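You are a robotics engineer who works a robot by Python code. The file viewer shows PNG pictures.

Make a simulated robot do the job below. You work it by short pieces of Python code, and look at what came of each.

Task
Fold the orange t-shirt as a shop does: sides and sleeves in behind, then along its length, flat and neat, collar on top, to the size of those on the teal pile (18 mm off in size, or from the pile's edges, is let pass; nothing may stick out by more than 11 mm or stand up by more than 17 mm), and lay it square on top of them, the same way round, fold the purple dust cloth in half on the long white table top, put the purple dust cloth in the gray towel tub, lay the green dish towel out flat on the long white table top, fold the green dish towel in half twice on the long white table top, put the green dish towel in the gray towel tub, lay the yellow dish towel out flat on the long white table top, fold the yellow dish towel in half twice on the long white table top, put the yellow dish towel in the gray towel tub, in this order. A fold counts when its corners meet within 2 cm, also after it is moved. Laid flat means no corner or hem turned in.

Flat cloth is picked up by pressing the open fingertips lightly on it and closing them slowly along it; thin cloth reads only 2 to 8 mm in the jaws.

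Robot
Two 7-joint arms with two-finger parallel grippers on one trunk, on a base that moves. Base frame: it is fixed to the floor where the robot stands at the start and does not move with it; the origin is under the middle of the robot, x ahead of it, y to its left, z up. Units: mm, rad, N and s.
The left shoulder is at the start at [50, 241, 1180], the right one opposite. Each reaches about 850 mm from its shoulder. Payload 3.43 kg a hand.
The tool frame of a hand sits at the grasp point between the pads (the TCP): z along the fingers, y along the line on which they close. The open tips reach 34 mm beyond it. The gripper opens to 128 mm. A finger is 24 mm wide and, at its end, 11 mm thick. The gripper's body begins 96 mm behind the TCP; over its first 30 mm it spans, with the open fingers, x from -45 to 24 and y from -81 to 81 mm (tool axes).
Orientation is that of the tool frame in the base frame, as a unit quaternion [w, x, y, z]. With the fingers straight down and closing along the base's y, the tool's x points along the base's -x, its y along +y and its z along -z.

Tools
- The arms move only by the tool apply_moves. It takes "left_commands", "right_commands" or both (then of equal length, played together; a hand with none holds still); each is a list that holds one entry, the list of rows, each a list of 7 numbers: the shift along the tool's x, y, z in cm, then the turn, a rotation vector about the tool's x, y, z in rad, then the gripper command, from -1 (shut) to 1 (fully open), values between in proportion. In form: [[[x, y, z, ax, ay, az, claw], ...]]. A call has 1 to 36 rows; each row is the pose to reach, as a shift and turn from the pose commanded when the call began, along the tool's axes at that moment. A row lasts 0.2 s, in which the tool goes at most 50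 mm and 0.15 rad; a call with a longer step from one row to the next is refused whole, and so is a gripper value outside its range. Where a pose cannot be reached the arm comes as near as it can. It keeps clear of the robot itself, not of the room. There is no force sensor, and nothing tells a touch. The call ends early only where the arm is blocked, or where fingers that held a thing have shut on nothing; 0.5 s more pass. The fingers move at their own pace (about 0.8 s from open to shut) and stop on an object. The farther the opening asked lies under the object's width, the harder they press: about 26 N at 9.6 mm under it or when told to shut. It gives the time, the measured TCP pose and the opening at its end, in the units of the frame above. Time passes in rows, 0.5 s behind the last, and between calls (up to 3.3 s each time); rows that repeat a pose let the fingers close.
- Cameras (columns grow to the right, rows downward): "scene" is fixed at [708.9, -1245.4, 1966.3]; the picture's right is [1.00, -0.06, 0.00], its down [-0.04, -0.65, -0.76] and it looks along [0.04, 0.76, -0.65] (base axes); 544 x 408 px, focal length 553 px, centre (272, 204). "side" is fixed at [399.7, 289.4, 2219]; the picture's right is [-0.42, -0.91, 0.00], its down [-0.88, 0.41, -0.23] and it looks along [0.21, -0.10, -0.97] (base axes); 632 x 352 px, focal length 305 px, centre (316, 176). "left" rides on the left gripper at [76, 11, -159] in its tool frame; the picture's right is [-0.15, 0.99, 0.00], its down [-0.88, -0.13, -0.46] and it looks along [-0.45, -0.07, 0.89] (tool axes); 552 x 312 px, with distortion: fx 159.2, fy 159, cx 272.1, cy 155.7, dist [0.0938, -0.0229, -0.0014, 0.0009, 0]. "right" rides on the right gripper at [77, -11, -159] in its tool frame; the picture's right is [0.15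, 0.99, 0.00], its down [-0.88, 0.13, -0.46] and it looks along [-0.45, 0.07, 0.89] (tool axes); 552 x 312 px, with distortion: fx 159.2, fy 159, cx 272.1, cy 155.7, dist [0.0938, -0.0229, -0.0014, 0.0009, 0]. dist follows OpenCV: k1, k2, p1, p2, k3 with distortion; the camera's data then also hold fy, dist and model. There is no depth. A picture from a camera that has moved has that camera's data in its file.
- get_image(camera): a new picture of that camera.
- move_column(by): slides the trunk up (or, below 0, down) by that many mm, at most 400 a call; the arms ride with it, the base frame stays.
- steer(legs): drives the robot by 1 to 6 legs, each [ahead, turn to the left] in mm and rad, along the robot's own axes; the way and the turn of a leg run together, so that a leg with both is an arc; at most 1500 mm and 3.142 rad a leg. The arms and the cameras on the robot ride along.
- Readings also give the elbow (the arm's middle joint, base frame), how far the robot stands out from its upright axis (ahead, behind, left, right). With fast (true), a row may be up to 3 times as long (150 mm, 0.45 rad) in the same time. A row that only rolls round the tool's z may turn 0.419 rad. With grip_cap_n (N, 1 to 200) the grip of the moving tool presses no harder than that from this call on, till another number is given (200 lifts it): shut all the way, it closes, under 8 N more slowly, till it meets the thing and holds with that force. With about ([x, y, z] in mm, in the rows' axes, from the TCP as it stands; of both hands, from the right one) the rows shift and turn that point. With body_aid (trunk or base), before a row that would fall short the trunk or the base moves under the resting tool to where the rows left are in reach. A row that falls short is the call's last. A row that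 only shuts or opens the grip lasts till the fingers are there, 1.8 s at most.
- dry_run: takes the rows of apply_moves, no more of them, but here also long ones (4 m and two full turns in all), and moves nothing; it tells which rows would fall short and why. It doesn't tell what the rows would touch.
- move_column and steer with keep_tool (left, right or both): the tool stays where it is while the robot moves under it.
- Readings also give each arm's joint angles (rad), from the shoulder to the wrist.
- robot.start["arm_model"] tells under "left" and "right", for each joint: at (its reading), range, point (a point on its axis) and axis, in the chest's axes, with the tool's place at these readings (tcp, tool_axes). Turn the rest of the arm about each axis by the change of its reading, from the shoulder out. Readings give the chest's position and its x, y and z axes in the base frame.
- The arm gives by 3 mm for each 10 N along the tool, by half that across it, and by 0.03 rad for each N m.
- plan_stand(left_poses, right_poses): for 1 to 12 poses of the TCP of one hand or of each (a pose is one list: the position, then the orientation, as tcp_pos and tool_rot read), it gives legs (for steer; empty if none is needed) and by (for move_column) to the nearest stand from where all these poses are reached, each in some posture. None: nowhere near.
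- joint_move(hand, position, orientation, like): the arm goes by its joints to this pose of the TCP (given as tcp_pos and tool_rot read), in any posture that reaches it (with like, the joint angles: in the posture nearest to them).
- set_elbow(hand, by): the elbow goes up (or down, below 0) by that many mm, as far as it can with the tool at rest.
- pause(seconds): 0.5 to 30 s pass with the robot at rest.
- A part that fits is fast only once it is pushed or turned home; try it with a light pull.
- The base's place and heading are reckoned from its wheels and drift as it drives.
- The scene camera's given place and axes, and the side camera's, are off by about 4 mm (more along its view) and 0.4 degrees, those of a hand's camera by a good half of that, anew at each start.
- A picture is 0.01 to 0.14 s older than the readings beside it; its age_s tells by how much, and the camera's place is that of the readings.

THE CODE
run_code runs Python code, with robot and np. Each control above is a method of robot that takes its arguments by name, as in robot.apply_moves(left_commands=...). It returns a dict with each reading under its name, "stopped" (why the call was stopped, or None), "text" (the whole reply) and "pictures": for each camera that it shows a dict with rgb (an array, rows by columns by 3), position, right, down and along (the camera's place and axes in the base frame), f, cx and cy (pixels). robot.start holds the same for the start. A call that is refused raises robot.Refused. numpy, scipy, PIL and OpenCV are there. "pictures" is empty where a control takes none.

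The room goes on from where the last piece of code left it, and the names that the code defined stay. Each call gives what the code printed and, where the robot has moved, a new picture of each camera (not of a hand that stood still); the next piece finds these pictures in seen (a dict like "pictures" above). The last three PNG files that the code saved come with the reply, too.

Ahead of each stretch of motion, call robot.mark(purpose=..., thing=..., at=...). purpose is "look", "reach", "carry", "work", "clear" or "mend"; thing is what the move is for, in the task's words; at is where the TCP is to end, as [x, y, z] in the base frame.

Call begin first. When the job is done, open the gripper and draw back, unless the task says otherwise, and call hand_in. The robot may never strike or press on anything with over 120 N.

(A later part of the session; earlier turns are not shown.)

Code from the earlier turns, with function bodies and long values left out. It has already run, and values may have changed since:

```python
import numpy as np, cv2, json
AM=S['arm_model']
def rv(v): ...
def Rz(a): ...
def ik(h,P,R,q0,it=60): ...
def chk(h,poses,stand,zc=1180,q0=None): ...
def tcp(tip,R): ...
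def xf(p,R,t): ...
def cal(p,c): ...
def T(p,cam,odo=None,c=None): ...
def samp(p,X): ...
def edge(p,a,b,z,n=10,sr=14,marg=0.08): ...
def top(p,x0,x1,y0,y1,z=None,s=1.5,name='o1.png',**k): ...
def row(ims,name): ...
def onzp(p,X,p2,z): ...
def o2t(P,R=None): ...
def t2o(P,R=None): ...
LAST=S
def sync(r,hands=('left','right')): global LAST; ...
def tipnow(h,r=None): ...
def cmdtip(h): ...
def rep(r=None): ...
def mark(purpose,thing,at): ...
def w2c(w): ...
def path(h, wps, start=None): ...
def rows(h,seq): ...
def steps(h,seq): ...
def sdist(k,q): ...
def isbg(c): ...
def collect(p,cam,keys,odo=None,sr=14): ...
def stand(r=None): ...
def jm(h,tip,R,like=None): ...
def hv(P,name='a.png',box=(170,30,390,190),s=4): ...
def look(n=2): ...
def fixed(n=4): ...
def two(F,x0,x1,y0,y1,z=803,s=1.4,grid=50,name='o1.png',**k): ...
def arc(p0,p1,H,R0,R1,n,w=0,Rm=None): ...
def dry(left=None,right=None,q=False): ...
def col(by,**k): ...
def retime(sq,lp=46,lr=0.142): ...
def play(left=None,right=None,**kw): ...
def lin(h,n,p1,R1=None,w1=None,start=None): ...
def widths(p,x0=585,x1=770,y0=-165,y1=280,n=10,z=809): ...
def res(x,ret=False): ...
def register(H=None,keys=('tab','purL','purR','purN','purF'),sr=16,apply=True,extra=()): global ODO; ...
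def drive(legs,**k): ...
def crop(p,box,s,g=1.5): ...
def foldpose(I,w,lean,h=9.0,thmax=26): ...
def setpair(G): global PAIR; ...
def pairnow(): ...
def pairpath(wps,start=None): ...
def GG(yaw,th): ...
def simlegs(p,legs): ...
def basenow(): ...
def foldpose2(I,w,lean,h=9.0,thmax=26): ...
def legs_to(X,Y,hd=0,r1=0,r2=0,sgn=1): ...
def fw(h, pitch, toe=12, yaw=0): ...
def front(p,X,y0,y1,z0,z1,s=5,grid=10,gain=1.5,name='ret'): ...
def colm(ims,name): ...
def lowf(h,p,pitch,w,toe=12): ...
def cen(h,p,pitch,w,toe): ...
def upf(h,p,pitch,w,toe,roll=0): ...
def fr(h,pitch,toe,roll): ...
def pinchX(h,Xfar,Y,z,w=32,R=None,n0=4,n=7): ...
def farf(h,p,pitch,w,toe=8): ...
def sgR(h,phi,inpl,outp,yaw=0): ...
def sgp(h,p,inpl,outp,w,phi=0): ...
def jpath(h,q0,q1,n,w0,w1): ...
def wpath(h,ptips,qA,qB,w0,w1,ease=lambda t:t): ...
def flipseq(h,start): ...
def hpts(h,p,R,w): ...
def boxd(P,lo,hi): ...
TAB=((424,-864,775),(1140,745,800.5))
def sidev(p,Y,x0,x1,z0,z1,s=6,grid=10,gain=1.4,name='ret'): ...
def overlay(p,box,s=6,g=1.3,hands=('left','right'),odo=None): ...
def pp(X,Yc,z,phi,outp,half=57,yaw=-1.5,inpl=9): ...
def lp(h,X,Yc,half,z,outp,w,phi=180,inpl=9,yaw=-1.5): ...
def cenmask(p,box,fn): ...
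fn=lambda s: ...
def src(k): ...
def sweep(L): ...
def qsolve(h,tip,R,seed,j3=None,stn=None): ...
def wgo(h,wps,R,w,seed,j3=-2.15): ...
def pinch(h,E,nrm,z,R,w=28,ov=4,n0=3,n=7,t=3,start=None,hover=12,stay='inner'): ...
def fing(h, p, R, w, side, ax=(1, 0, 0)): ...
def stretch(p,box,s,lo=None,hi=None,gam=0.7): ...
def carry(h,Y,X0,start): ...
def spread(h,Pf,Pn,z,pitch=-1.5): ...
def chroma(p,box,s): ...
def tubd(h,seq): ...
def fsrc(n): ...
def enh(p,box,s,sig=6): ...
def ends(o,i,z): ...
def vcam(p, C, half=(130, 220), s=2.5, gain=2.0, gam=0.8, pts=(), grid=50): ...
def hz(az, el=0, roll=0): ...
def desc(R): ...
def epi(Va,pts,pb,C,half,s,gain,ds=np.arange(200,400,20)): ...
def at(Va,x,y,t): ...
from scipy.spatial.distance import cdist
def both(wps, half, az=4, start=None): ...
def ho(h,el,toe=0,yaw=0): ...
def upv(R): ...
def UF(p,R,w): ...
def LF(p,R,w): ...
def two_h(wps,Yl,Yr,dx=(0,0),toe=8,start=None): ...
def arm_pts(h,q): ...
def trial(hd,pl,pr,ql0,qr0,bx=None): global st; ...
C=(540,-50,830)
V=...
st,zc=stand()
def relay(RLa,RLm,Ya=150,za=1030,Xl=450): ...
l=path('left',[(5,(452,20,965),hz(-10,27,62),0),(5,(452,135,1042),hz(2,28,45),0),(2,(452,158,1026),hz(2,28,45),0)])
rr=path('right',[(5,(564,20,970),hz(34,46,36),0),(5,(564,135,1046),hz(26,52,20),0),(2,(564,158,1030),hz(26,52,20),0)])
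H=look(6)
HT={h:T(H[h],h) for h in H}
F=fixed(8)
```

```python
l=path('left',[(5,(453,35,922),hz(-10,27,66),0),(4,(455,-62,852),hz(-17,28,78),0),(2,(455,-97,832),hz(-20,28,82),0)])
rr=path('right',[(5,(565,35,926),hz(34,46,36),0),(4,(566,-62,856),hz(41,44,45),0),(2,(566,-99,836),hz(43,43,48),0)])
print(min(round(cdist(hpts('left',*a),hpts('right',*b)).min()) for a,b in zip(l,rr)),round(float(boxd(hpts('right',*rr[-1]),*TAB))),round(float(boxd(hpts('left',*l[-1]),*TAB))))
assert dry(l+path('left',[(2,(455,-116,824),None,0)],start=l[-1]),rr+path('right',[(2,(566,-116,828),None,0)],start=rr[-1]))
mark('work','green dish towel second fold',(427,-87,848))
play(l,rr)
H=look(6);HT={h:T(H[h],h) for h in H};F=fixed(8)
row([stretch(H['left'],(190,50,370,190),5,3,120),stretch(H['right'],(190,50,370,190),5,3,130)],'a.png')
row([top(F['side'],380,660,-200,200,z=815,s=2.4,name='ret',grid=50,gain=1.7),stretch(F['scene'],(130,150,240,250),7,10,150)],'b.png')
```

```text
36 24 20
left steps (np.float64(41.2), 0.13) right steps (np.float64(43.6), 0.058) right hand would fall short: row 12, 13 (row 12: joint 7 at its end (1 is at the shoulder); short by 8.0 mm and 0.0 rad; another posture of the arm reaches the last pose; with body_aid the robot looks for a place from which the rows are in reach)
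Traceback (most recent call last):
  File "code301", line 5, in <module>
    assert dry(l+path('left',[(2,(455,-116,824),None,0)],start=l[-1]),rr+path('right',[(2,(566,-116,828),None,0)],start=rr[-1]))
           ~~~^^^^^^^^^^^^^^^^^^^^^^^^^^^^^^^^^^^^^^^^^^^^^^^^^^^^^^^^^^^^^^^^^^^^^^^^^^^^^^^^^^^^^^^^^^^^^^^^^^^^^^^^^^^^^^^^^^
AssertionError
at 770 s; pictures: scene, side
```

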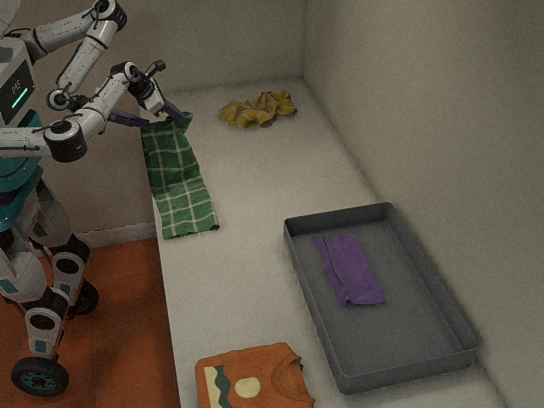

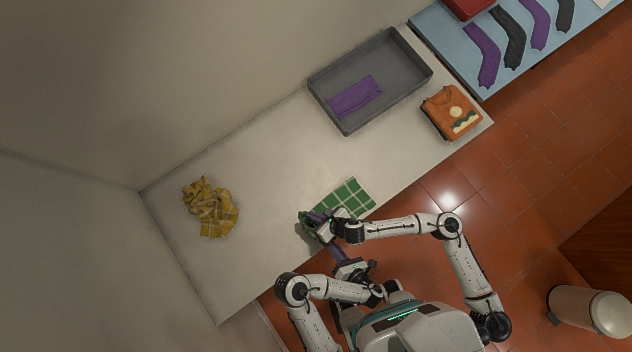

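```python
RRe=hz(43,40,40)
l=path('left',[(5,(453,35,922),hz(-10,27,66),0),(4,(455,-62,852),hz(-17,28,78),0),(2,(455,-97,832),hz(-20,28,82),0)])
rr=path('right',[(5,(565,35,926),hz(34,45,32),0),(4,(566,-62,856),hz(41,41,38),0),(2,(566,-99,836),RRe,0)])
print(min(round(cdist(hpts('left',*a),hpts('right',*b)).min()) for a,b in zip(l,rr)),round(float(boxd(hpts('right',*rr[-1]),*TAB))),round(float(boxd(hpts('left',*l[-1]),*TAB))))
assert dry(l+path('left',[(2,(455,-118,824),None,0)],start=l[-1]),rr+path('right',[(2,(566,-120,826),None,0)],start=rr[-1]))
mark('work','green dish towel second fold',(427,-87,848))
play(l,rr)
H=look(6);HT={h:T(H[h],h) for h in H};F=fixed(8)
row([stretch(H['left'],(190,50,370,190),5,3,120),stretch(H['right'],(190,50,370,190),5,3,130)],'a.png')
row([top(F['side'],380,660,-200,200,z=815,s=2.4,name='ret',grid=50,gain=1.7),stretch(F['scene'],(130,150,240,250),7,10,150)],'b.png')
```

```text
36 23 20
left steps (np.float64(41.2), 0.13) right steps (np.float64(43.7), 0.049) right hand would fall short: row 10, 11, 12, 13 (row 10: joint 7 at its end (1 is at the shoulder); short by 10.0 mm and 0.017 rad; another posture of the arm reaches the last pose; with body_aid the robot looks for a place from which the rows are in reach)
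Traceback (most recent call last):
  File "code302", line 6, in <module>
    assert dry(l+path('left',[(2,(455,-118,824),None,0)],start=l[-1]),rr+path('right',[(2,(566,-120,826),None,0)],start=rr[-1]))
           ~~~^^^^^^^^^^^^^^^^^^^^^^^^^^^^^^^^^^^^^^^^^^^^^^^^^^^^^^^^^^^^^^^^^^^^^^^^^^^^^^^^^^^^^^^^^^^^^^^^^^^^^^^^^^^^^^^^^^
AssertionError
at 770 s; pictures: scene, side
```

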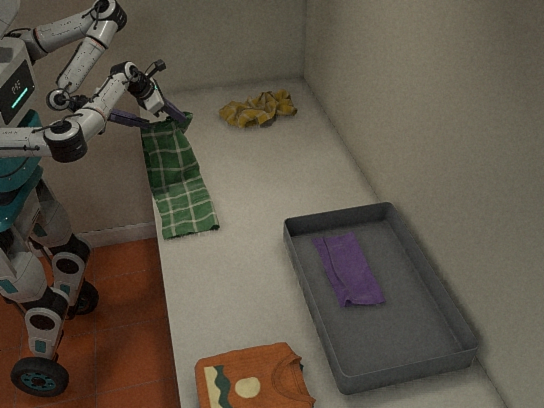

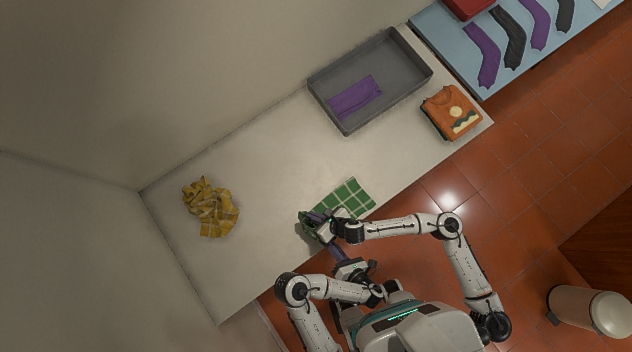

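```python
st,zc=stand()
for az,el,ro in((43,43,48),(43,40,40),(43,43,60),(50,43,60),(55,40,50),(55,45,48),(60,40,60),(48,46,48),(43,40,70),(50,35,70)):
    RRe=hz(az,el,ro)
    rr=path('right',[(5,(565,35,926),hz((26+az)/2,(52+el)/2,(20+ro)/2),0),(4,(566,-62,856),hz(az-3,el+1,ro-3),0),(2,(566,-99,836),RRe,0),(2,(566,-120,826),None,0)])
    q=np.array(LAST['right_joint angles'])
    for x in rr:
        Rb=Rz(np.radians(st[2]));o=np.array([st[0],st[1],zc]);q,ep,er=ik('right',Rb.T@(tcp(*x[:2])-o),Rb.T@x[1],q,100)
    print((az,el,ro),q.round(2),round(ep,1),'y',RRe[:,1].round(2),'hem',(RRe@np.array([.62,.5,.6])).round(2),round(float(boxd(hpts('right',*rr[-1]),*TAB))),dry(None,rr,q=True))
```

```text
right hand would fall short: row 12, 13 (row 12: joint 7 at its end (1 is at the shoulder); short by 13.0 mm and 0.0 rad; another posture of the arm reaches the last pose; with body_aid the robot looks for a place from which the rows are in reach)
(43, 43, 48) [ 0.91  0.54 -1.06  1.16  1.57 -0.81 -2.98] 0.2 y [ 0.09 -0.84 -0.54] hem [ 0.88 -0.26 -0.38] 14 False
right hand would fall short: row 10, 11, 12, 13 (row 10: joint 7 at its end (1 is at the shoulder); short by 11.0 mm and 0.017 rad; another posture of the arm reaches the last pose; with body_aid the robot looks for a place from which the rows are in reach)
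(43, 40, 40) [ 0.85  0.53 -0.97  1.16  1.57 -0.81 -2.98] 0.4 y [ 0.22 -0.84 -0.49] hem [ 0.94 -0.19 -0.27] 13 False
(43, 43, 60) [ 1.02  0.57 -1.28  1.16  1.74 -0.7  -2.91] 0.1 y [-0.09 -0.77 -0.63] hem [ 0.8  -0.33 -0.5 ] 14 True
right hand would fall short: row 11, 12, 13 (row 11: joint 7 at its end (1 is at the shoulder); short by 6.0 mm and 0.0 rad; another posture of the arm reaches the last pose; with body_aid the robot looks for a place from which the rows are in reach)
(50, 43, 60) [ 0.89  0.44 -0.89  1.01  1.57 -0.99 -2.98] 0.2 y [ 0.   -0.77 -0.63] hem [ 0.83 -0.23 -0.5 ] 14 False
right hand would fall short: row 8, 9, 10, 11, 12, 13 (row 8: joint 7 at its end (1 is at the shoulder); short by 6.0 mm and 0.017 rad; another posture of the arm reaches the last pose; with body_aid the robot looks for a place from which the rows are in reach)
(55, 40, 50) [ 0.87  0.37 -0.73  0.88  1.57 -1.11 -2.98] 0.6 y [ 0.24 -0.77 -0.59] hem [ 0.92 -0.07 -0.37] 13 False
right hand would fall short: row 9, 10, 11, 12, 13 (row 9: joint 7 at its end (1 is at the shoulder); short by 25.0 mm and 0.035 rad; another posture of the arm reaches the last pose; with body_aid the robot looks for a place from which the rows are in reach)
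(55, 45, 48) [ 0.94  0.39 -0.87  0.9   1.57 -1.09 -2.98] 0.5 y [ 0.25 -0.81 -0.53] hem [ 0.91 -0.08 -0.39] 14 False
right hand would fall short: row 8, 9, 10, 11, 12, 13 (row 8: joint 7 at its end (1 is at the shoulder); short by 6.0 mm and 0.017 rad; another posture of the arm reaches the last pose; with body_aid the robot looks for a place from which the rows are in reach)
(60, 40, 60) [ 0.93  0.3  -0.69  0.71  1.57 -1.21 -2.98] 0.7 y [ 0.15 -0.73 -0.66] hem [ 0.87 -0.06 -0.48] 14 False
right hand would fall short: row 11, 12, 13 (row 11: joint 7 at its end (1 is at the shoulder); short by 20.0 mm and 0.017 rad; another posture of the arm reaches the last pose; with body_aid the robot looks for a place from which the rows are in reach)
(48, 46, 48) [ 0.95  0.48 -1.02  1.06  1.57 -0.94 -2.98] 0.3 y [ 0.14 -0.85 -0.52] hem [ 0.89 -0.2  -0.4 ] 14 False
(43, 40, 70) [ 0.98  0.58 -1.24  1.16  1.79 -0.68 -2.82] 0.1 y [-0.21 -0.66 -0.72] hem [ 0.73 -0.35 -0.58] 14 True
right hand would fall short: row 11, 12, 13 (row 11: joint 7 at its end (1 is at the shoulder); short by 7.0 mm and 0.0 rad; another posture of the arm reaches the last pose; with body_aid the robot looks for a place from which the rows are in reach)
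(50, 35, 70) [ 0.76  0.39 -0.65  0.98  1.57 -1.02 -2.98] 0.2 y [-0.08 -0.63 -0.77] hem [ 0.8  -0.22 -0.56] 14 False
at 770 s; pictures: scene, side
```

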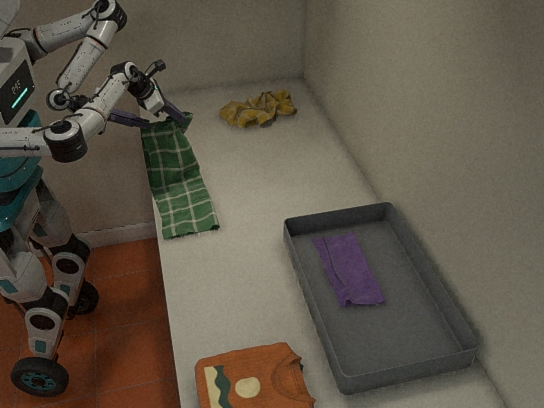

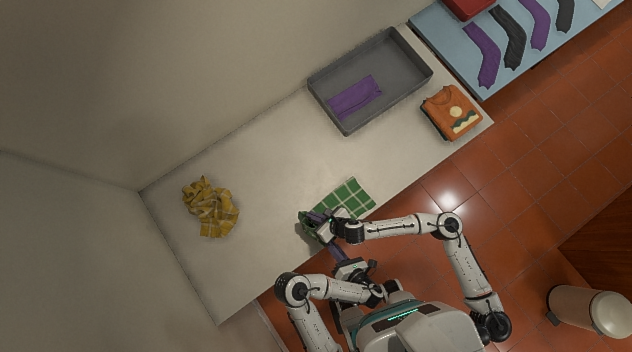

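```python
RRe=hz(40,38,57)
l=path('left',[(5,(453,35,922),hz(-10,27,66),0),(4,(455,-62,852),hz(-17,28,78),0),(2,(455,-97,832),hz(-20,28,82),0)])
rr=path('right',[(5,(565,35,926),hz(33,45,38),0),(4,(566,-62,856),hz(38,40,53),0),(2,(566,-99,836),RRe,0)])
print(min(round(cdist(hpts('left',*a),hpts('right',*b)).min()) for a,b in zip(l,rr)),round(float(boxd(hpts('right',*rr[-1]),*TAB))),round(float(boxd(hpts('left',*l[-1]),*TAB))))
assert dry(l+path('left',[(2,(455,-118,824),None,0)],start=l[-1]),rr+path('right',[(2,(566,-120,826),None,0)],start=rr[-1]))
mark('work','green dish towel second fold',(427,-87,848))
play(l,rr)
H=look(6);HT={h:T(H[h],h) for h in H};F=fixed(8)
row([stretch(H['left'],(190,50,370,190),5,3,120),stretch(H['right'],(190,50,370,190),5,3,130)],'a.png')
row([top(F['side'],380,660,-200,200,z=815,s=2.4,name='ret',grid=50,gain=1.7),stretch(F['scene'],(130,150,240,250),7,10,150)],'b.png')
```

```text
36 23 20
left steps (np.float64(41.2), 0.13) right steps (np.float64(43.7), 0.07) every row is in reach
t 772.8 stopped None | base [-18. 154.] -17.7 chest z 1213.3
  left tip [455.3 -97.4 831.6] err [ 0.3 -0.4 -0.4] w 2.7 q [ 1.28 -0.2  -2.16  1.47  0.25 -1.5  -2.44] elb [ 351.  210. 1115.]
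  right tip [ 564.9 -100.6  835.4] err [-1.1 -1.6 -0.6] w 2.1 q [ 1.01  0.62 -1.35  1.27  1.76 -0.53 -2.89] elb [ 122. -318. 1078.]
at 773 s; pictures: scene, right, left, side, a.png, b.png
```

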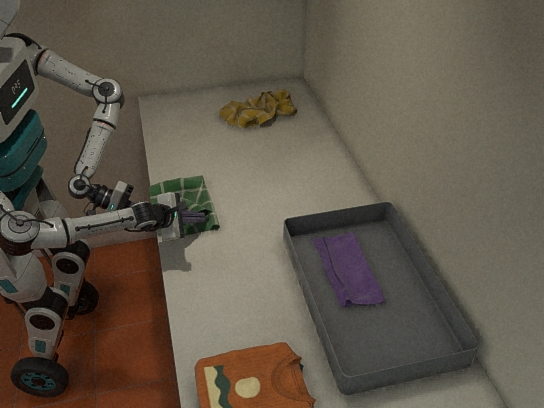

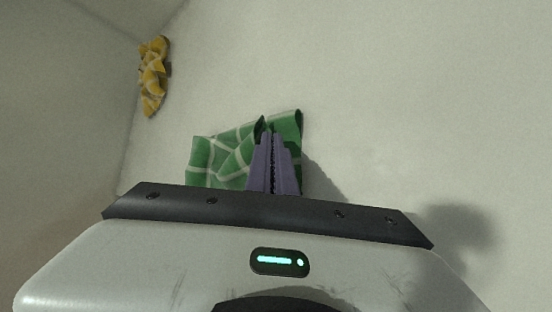

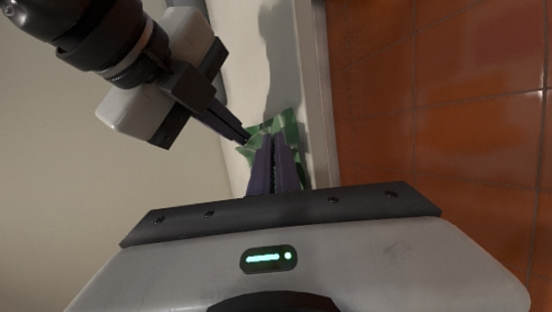

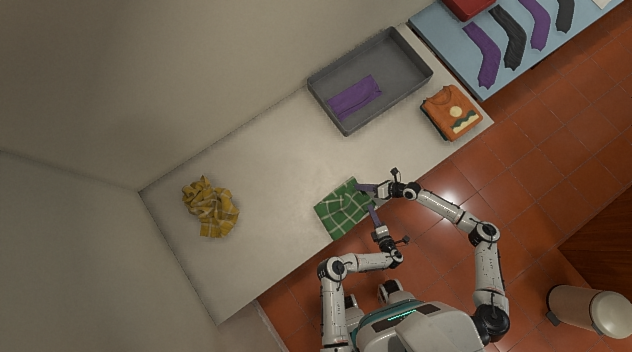

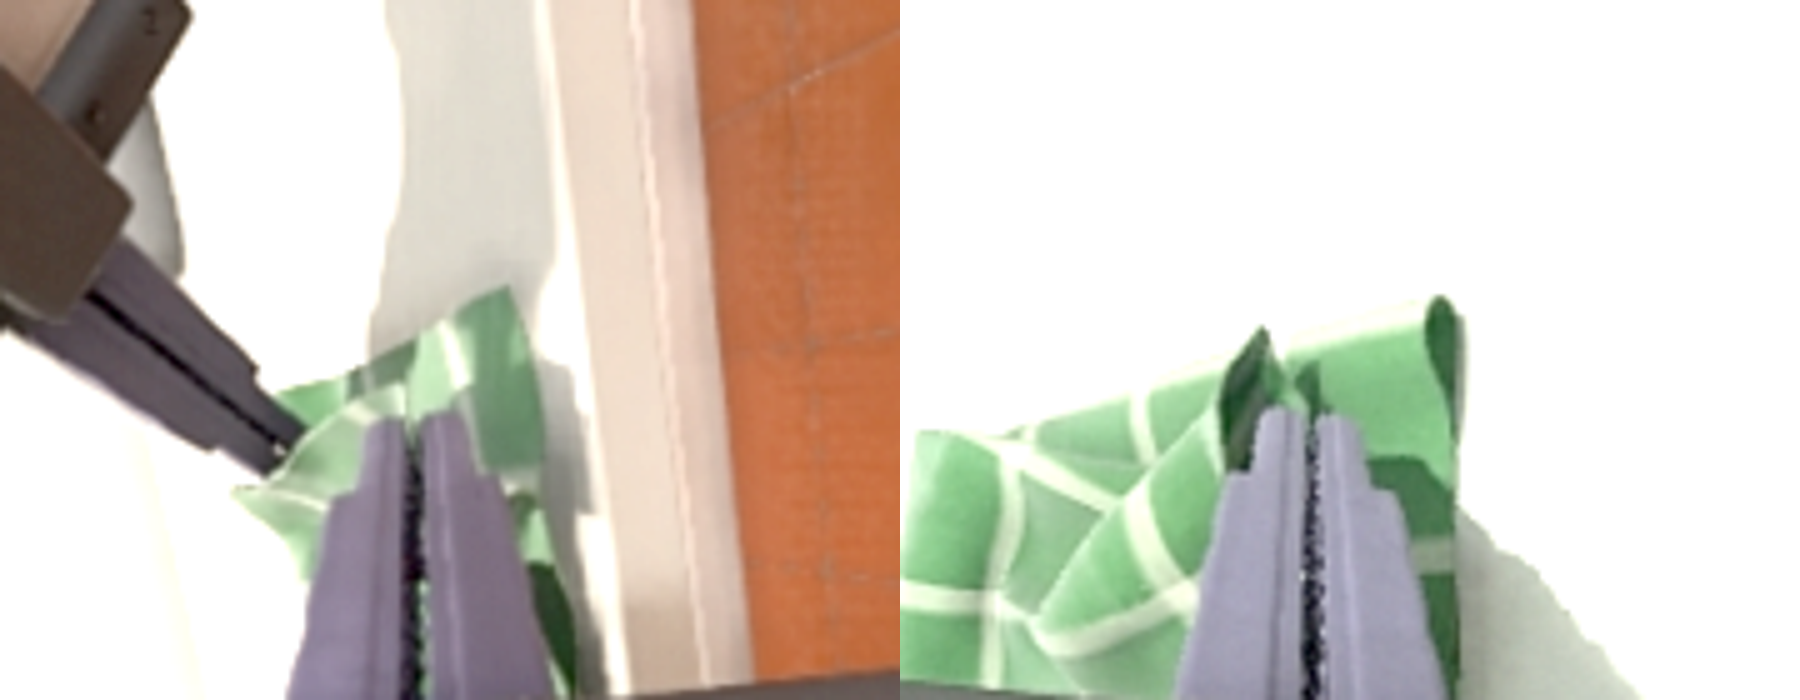

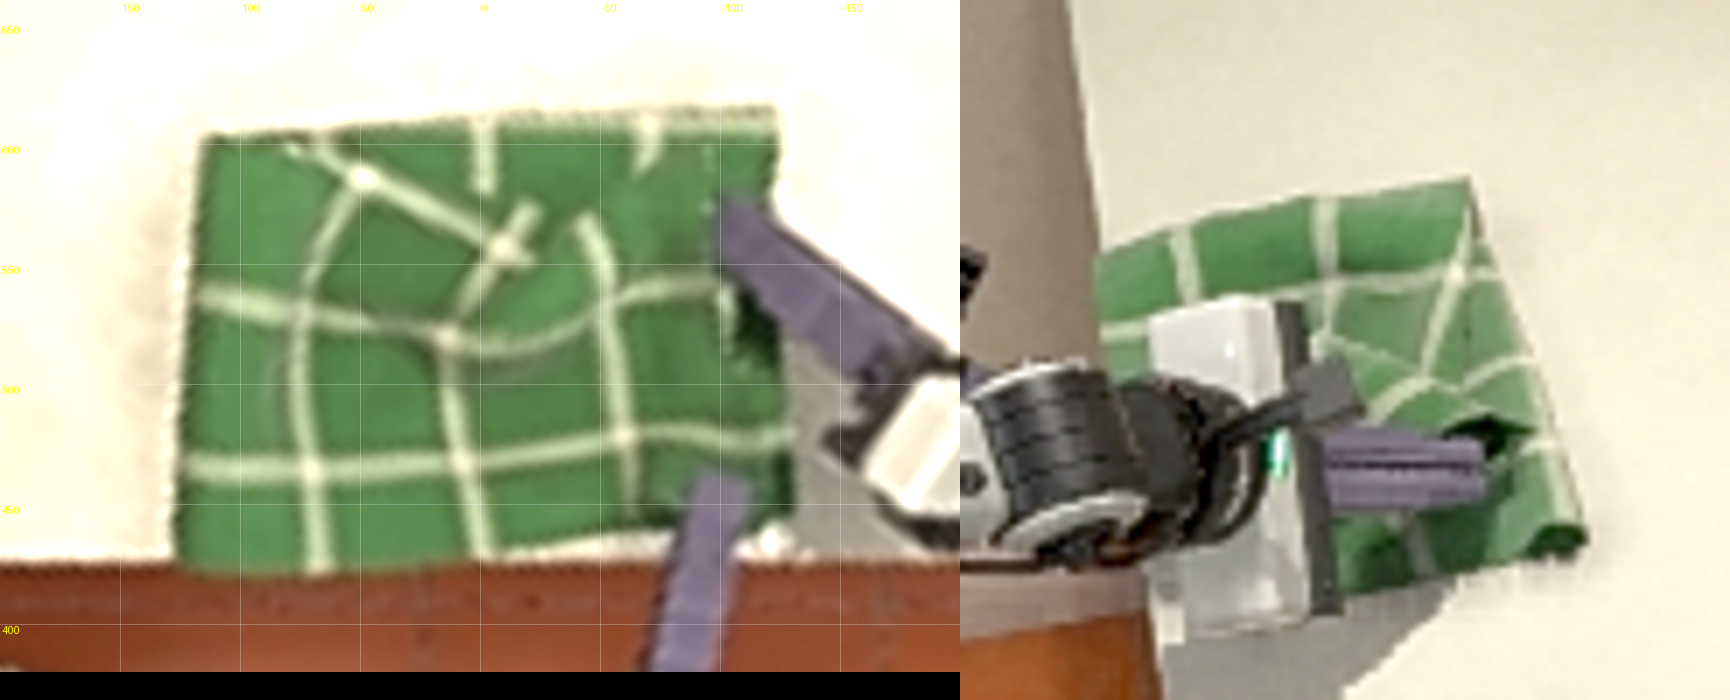

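```python
l=path('left',[(4,(456,-111,825),None,0)])
rr=path('right',[(4,(573,-132,827),hz(39,38,58),0)])
assert dry(l,rr)
play(l,rr)
H=look(6);HT={h:T(H[h],h) for h in H};F=fixed(8)
row([stretch(H['left'],(210,70,350,190),6,3,140),stretch(H['right'],(180,70,340,190),6,3,150)],'a.png')
row([top(F['side'],380,660,-200,200,z=815,s=2.4,name='ret',grid=50,gain=1.7),stretch(F['scene'],(130,150,240,250),7,10,150)],'b.png')
```

```text
left steps (np.float64(5.4), 0.0) right steps (np.float64(11.9), 0.011) every row is in reach
t 774.1 stopped None | base [-18. 154.] -17.7 chest z 1213.2
  left tip [ 458.3 -111.2  826. ] err [ 2.3 -0.2  1. ] w 2.9 q [ 1.21 -0.21 -2.11  1.39  0.19 -1.48 -2.5 ] elb [ 342.  208. 1098.]
  right tip [ 571.2 -131.3  826.6] err [-1.8  0.7 -0.4] w 2.2 q [ 0.98  0.61 -1.28  1.17  1.84 -0.59 -3.02] elb [ 121. -314. 1071.]
at 780 s; pictures: scene, right, left, side, a.png, b.png
```

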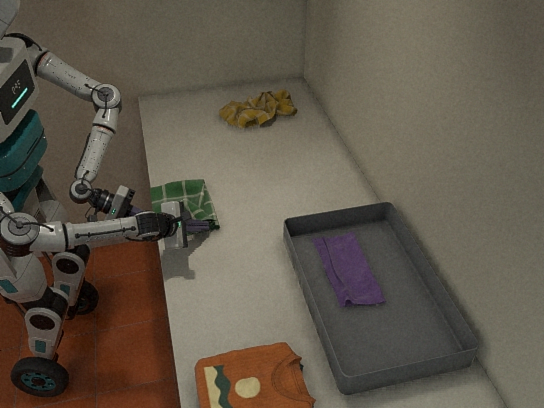

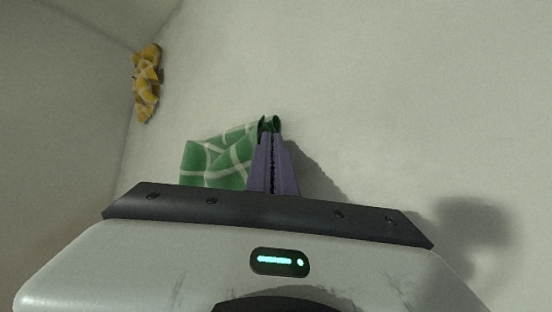

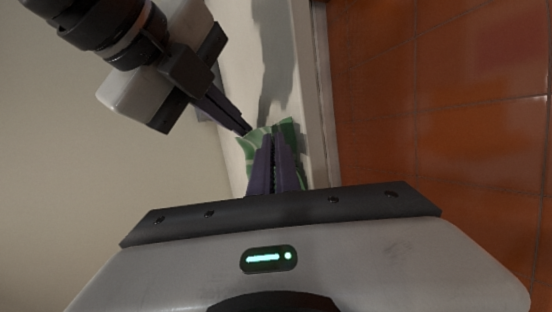

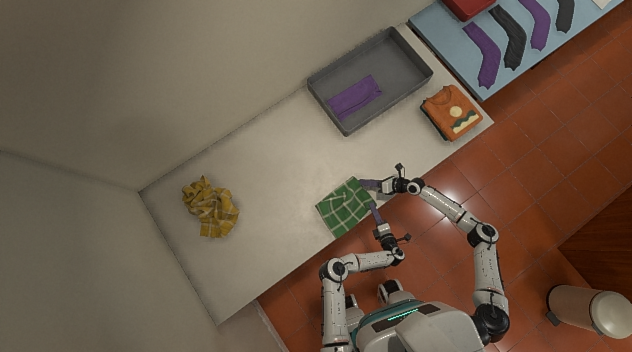

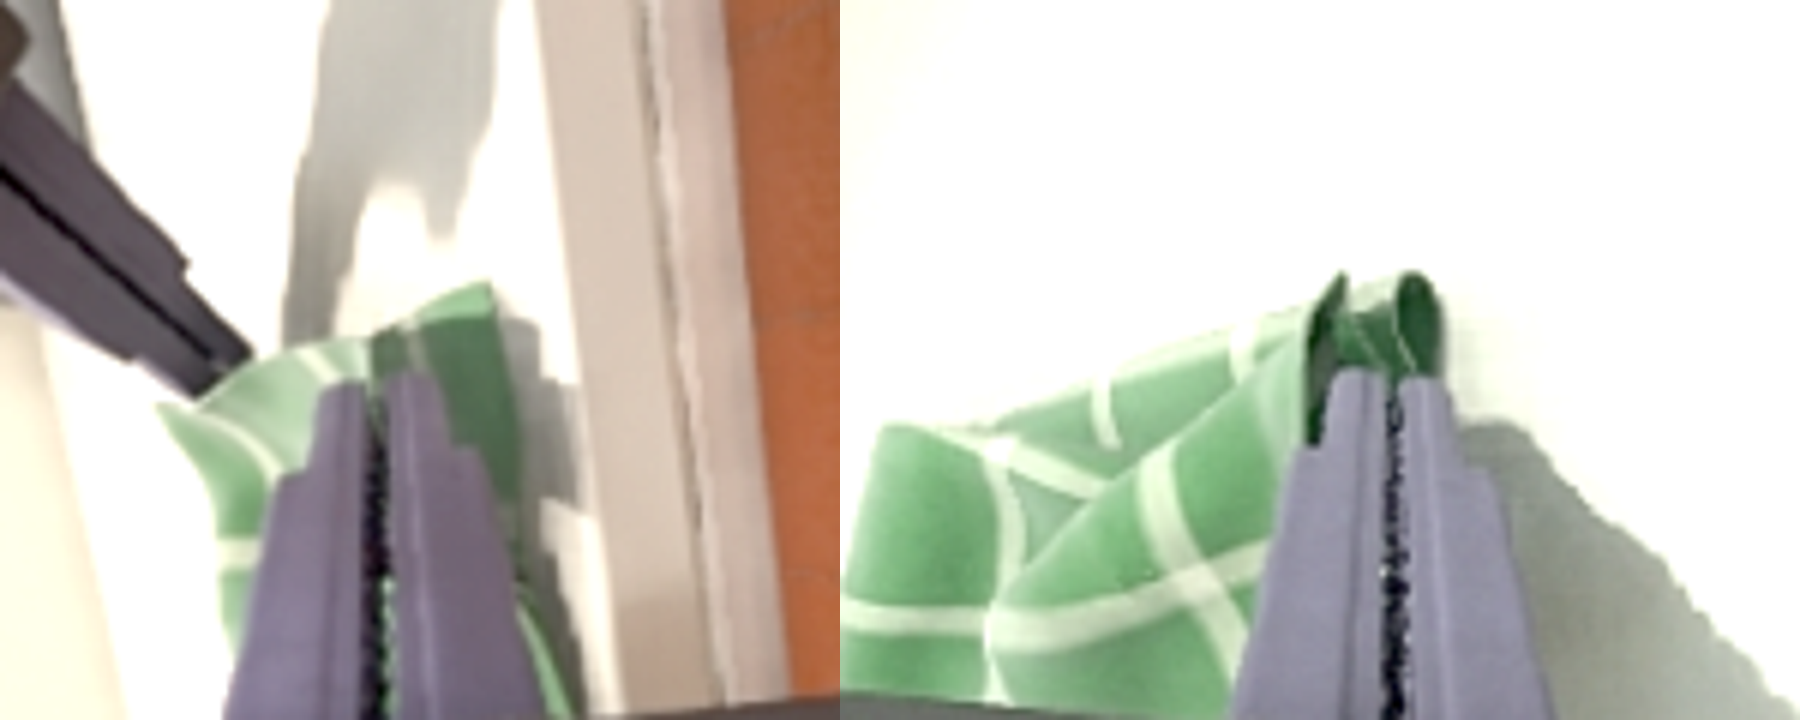

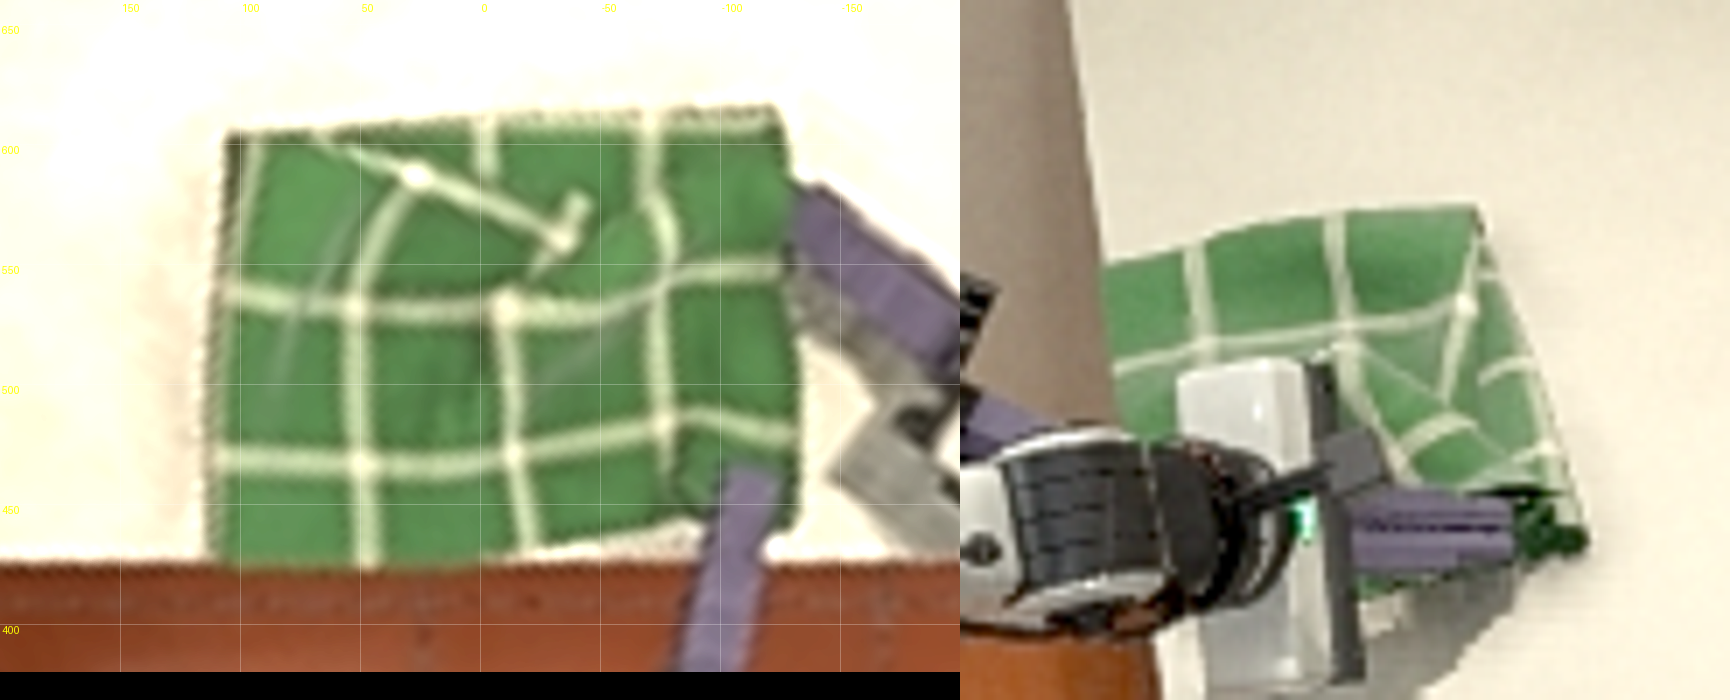

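```python
H=look(8);HT={h:T(H[h],h) for h in H};F=fixed(12)
C=(560,-100,830)
V={k:vcam(p,C,half=(90,80),s=4.4,gain=g) for k,p,g in(('right',HT['right'],1.7),('left',HT['left'],1.9),('side',F['side'],1.7),('scene',F['scene'],2.2))}
row([V[k][0] for k in ('right','left')],'a.png');row([V[k][0] for k in ('side','scene')],'b.png')
```

```text
at 780 s; pictures: a.png, b.png
```

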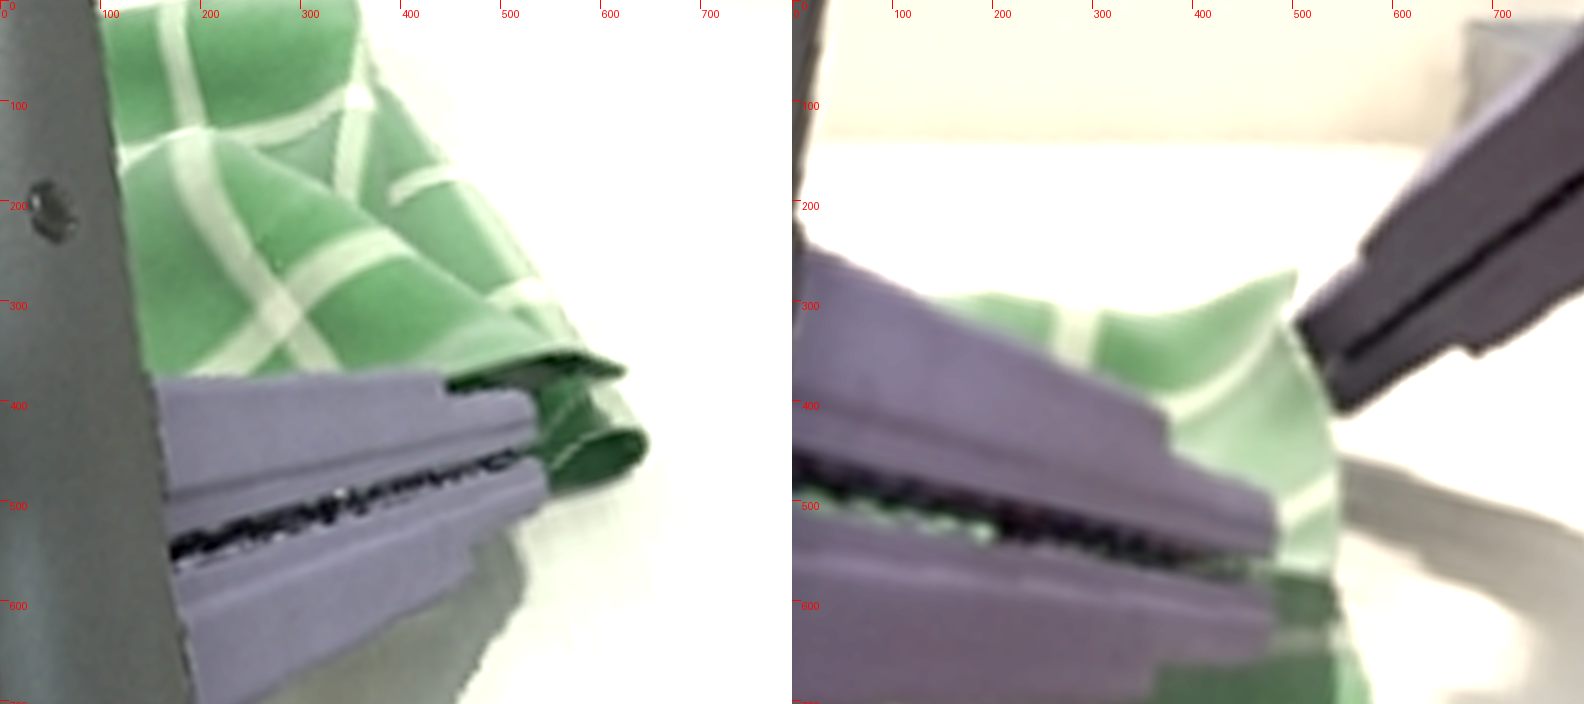

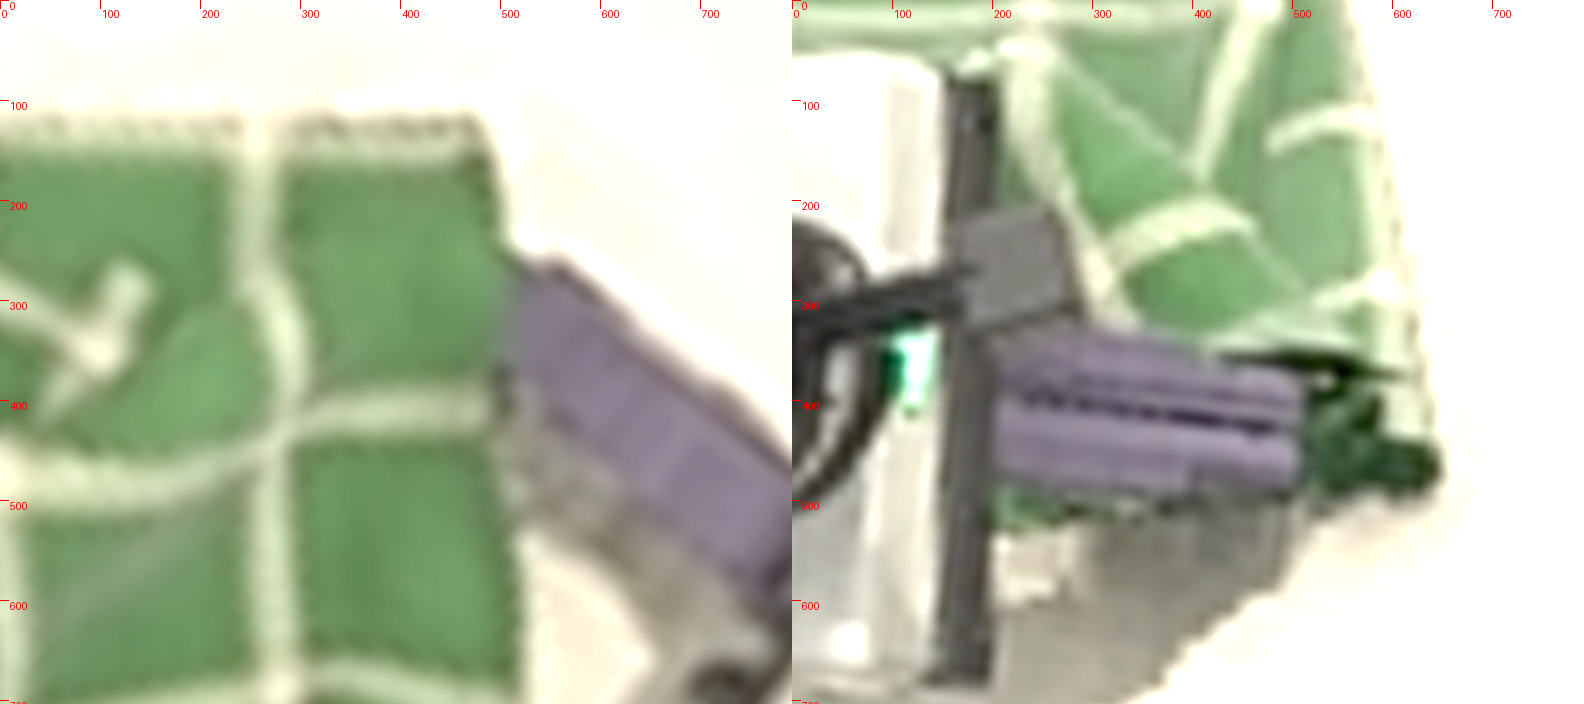

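```python
R0=hz(39,38,58)
rr=path('right',[(2,(570,-128,828),R0,16)]);rr+=[rr[-1]]*2
rr+=path('right',[(3,(568,-158,834),hz(36,39,58),18),(4,(556,-165,885),hz(24,52,40),18)],start=rr[-1])
print([round(float(boxd(hpts('right',*x),*TAB))) for x in rr],min(round(cdist(hpts('left',*cmdtip('left'),0),hpts('right',*b)).min()) for b in rr))
assert dry(None,rr)
mark('clear','green dish towel',tcp(*rr[-1][:2]))
play(None,rr)
H=look(6);HT={h:T(H[h],h) for h in H};F=fixed(8)
row([stretch(H['left'],(210,70,350,190),6,3,140),stretch(H['right'],(160,70,340,190),5.5,3,150)],'a.png')
row([top(F['side'],380,660,-200,200,z=815,s=2.4,name='ret',grid=50,gain=1.7),stretch(F['scene'],(130,150,240,250),7,10,150)],'b.png')
```

```text
[12, 10, 10, 10, 10, 12, 15, 26, 45, 63, 71] 69
right steps (np.float64(19.5), 0.106) every row is in reach
t 782.4 stopped None | base [-18. 154.] -17.7 chest z 1213.0
  left tip [ 455.6 -111.5  825.1] err [-0.4 -0.5  0.1] w 2.7 q [ 1.21 -0.2  -2.11  1.4   0.2  -1.48 -2.5 ] elb [ 343.  208. 1098.]
  right tip [ 555.4 -165.4  885. ] err [-0.6 -0.4 -0. ] w 19.2 q [ 1.3   0.71 -1.53  1.46  1.36 -0.75 -2.4 ] elb [ 128. -343. 1149.]
at 782 s; pictures: scene, right, side, a.png, b.png
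```

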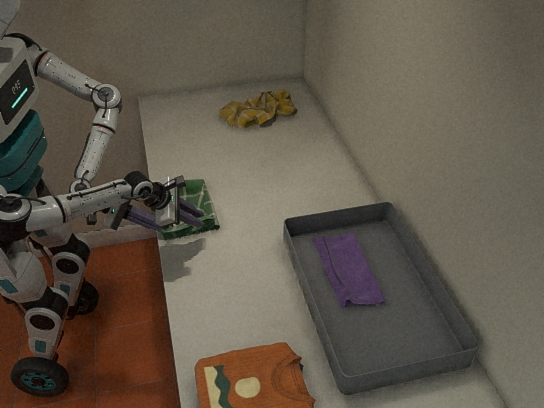

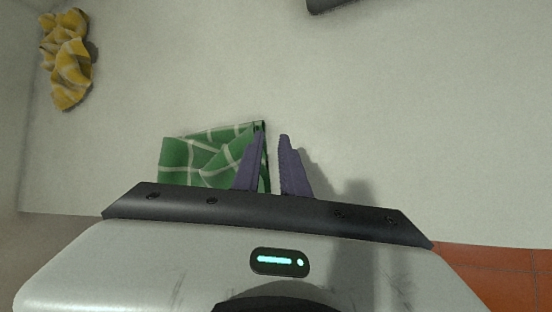

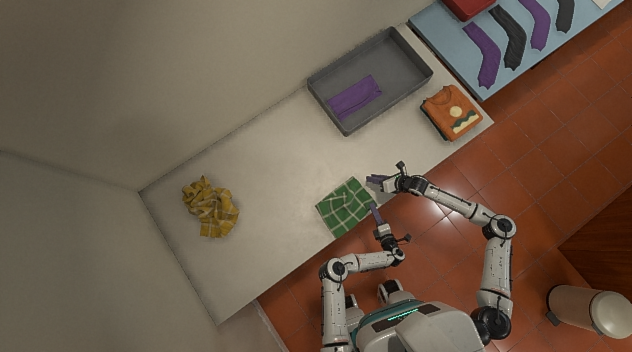

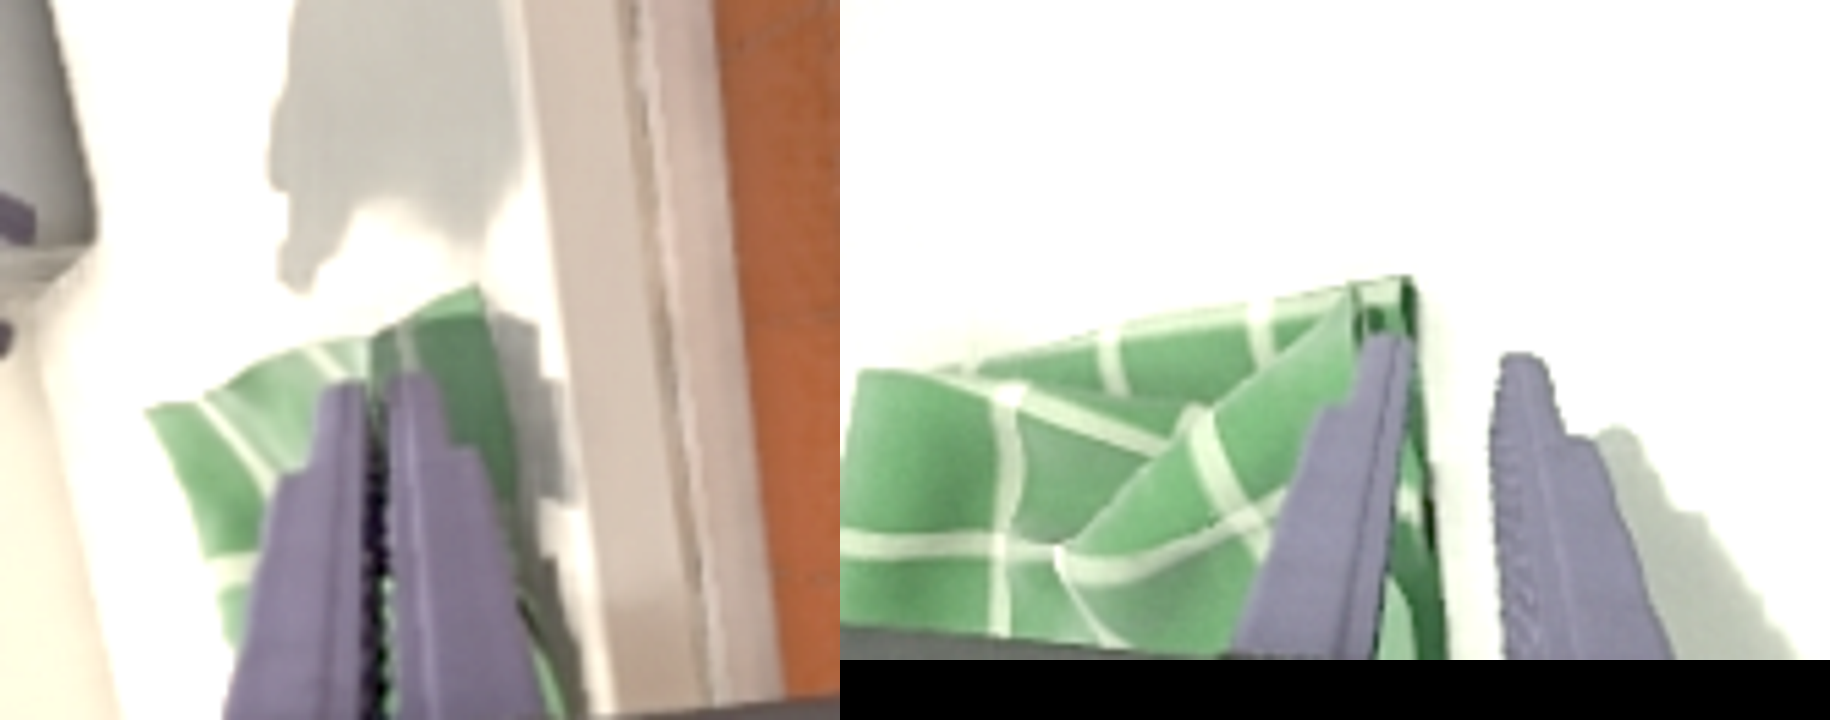

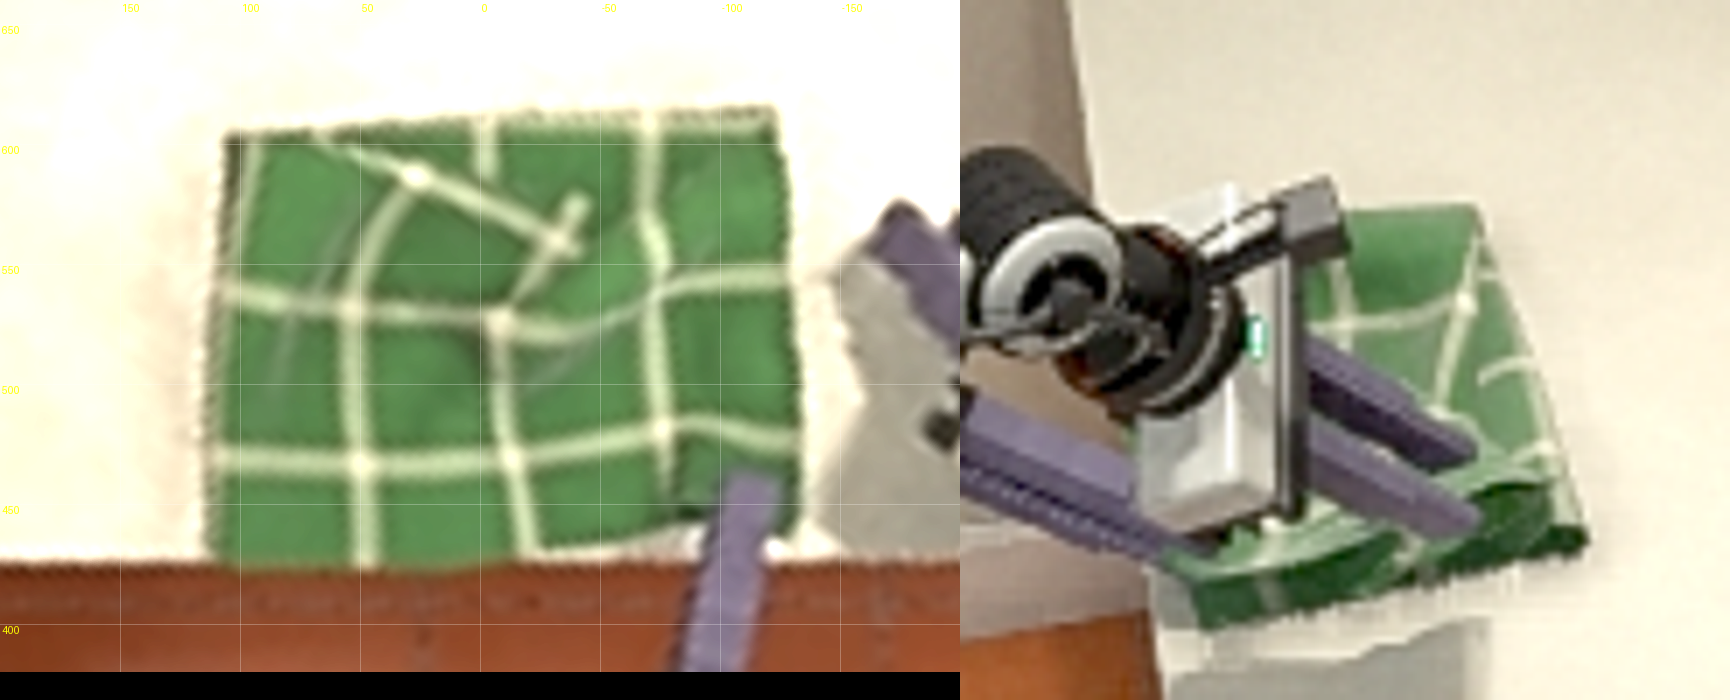

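```python
H=look(8);HT={h:T(H[h],h) for h in H};F=fixed(12)
C=(560,-40,825)
V={k:vcam(p,C,half=(130,100),s=3.5,gain=g) for k,p,g in(('right',HT['right'],1.7),('left',HT['left'],1.9),('side',F['side'],1.7),('scene',F['scene'],2.2))}
row([V[k][0] for k in ('right','left')],'a.png');row([V[k][0] for k in ('side','scene')],'b.png')
```

```text
at 782 s; pictures: a.png, b.png
```

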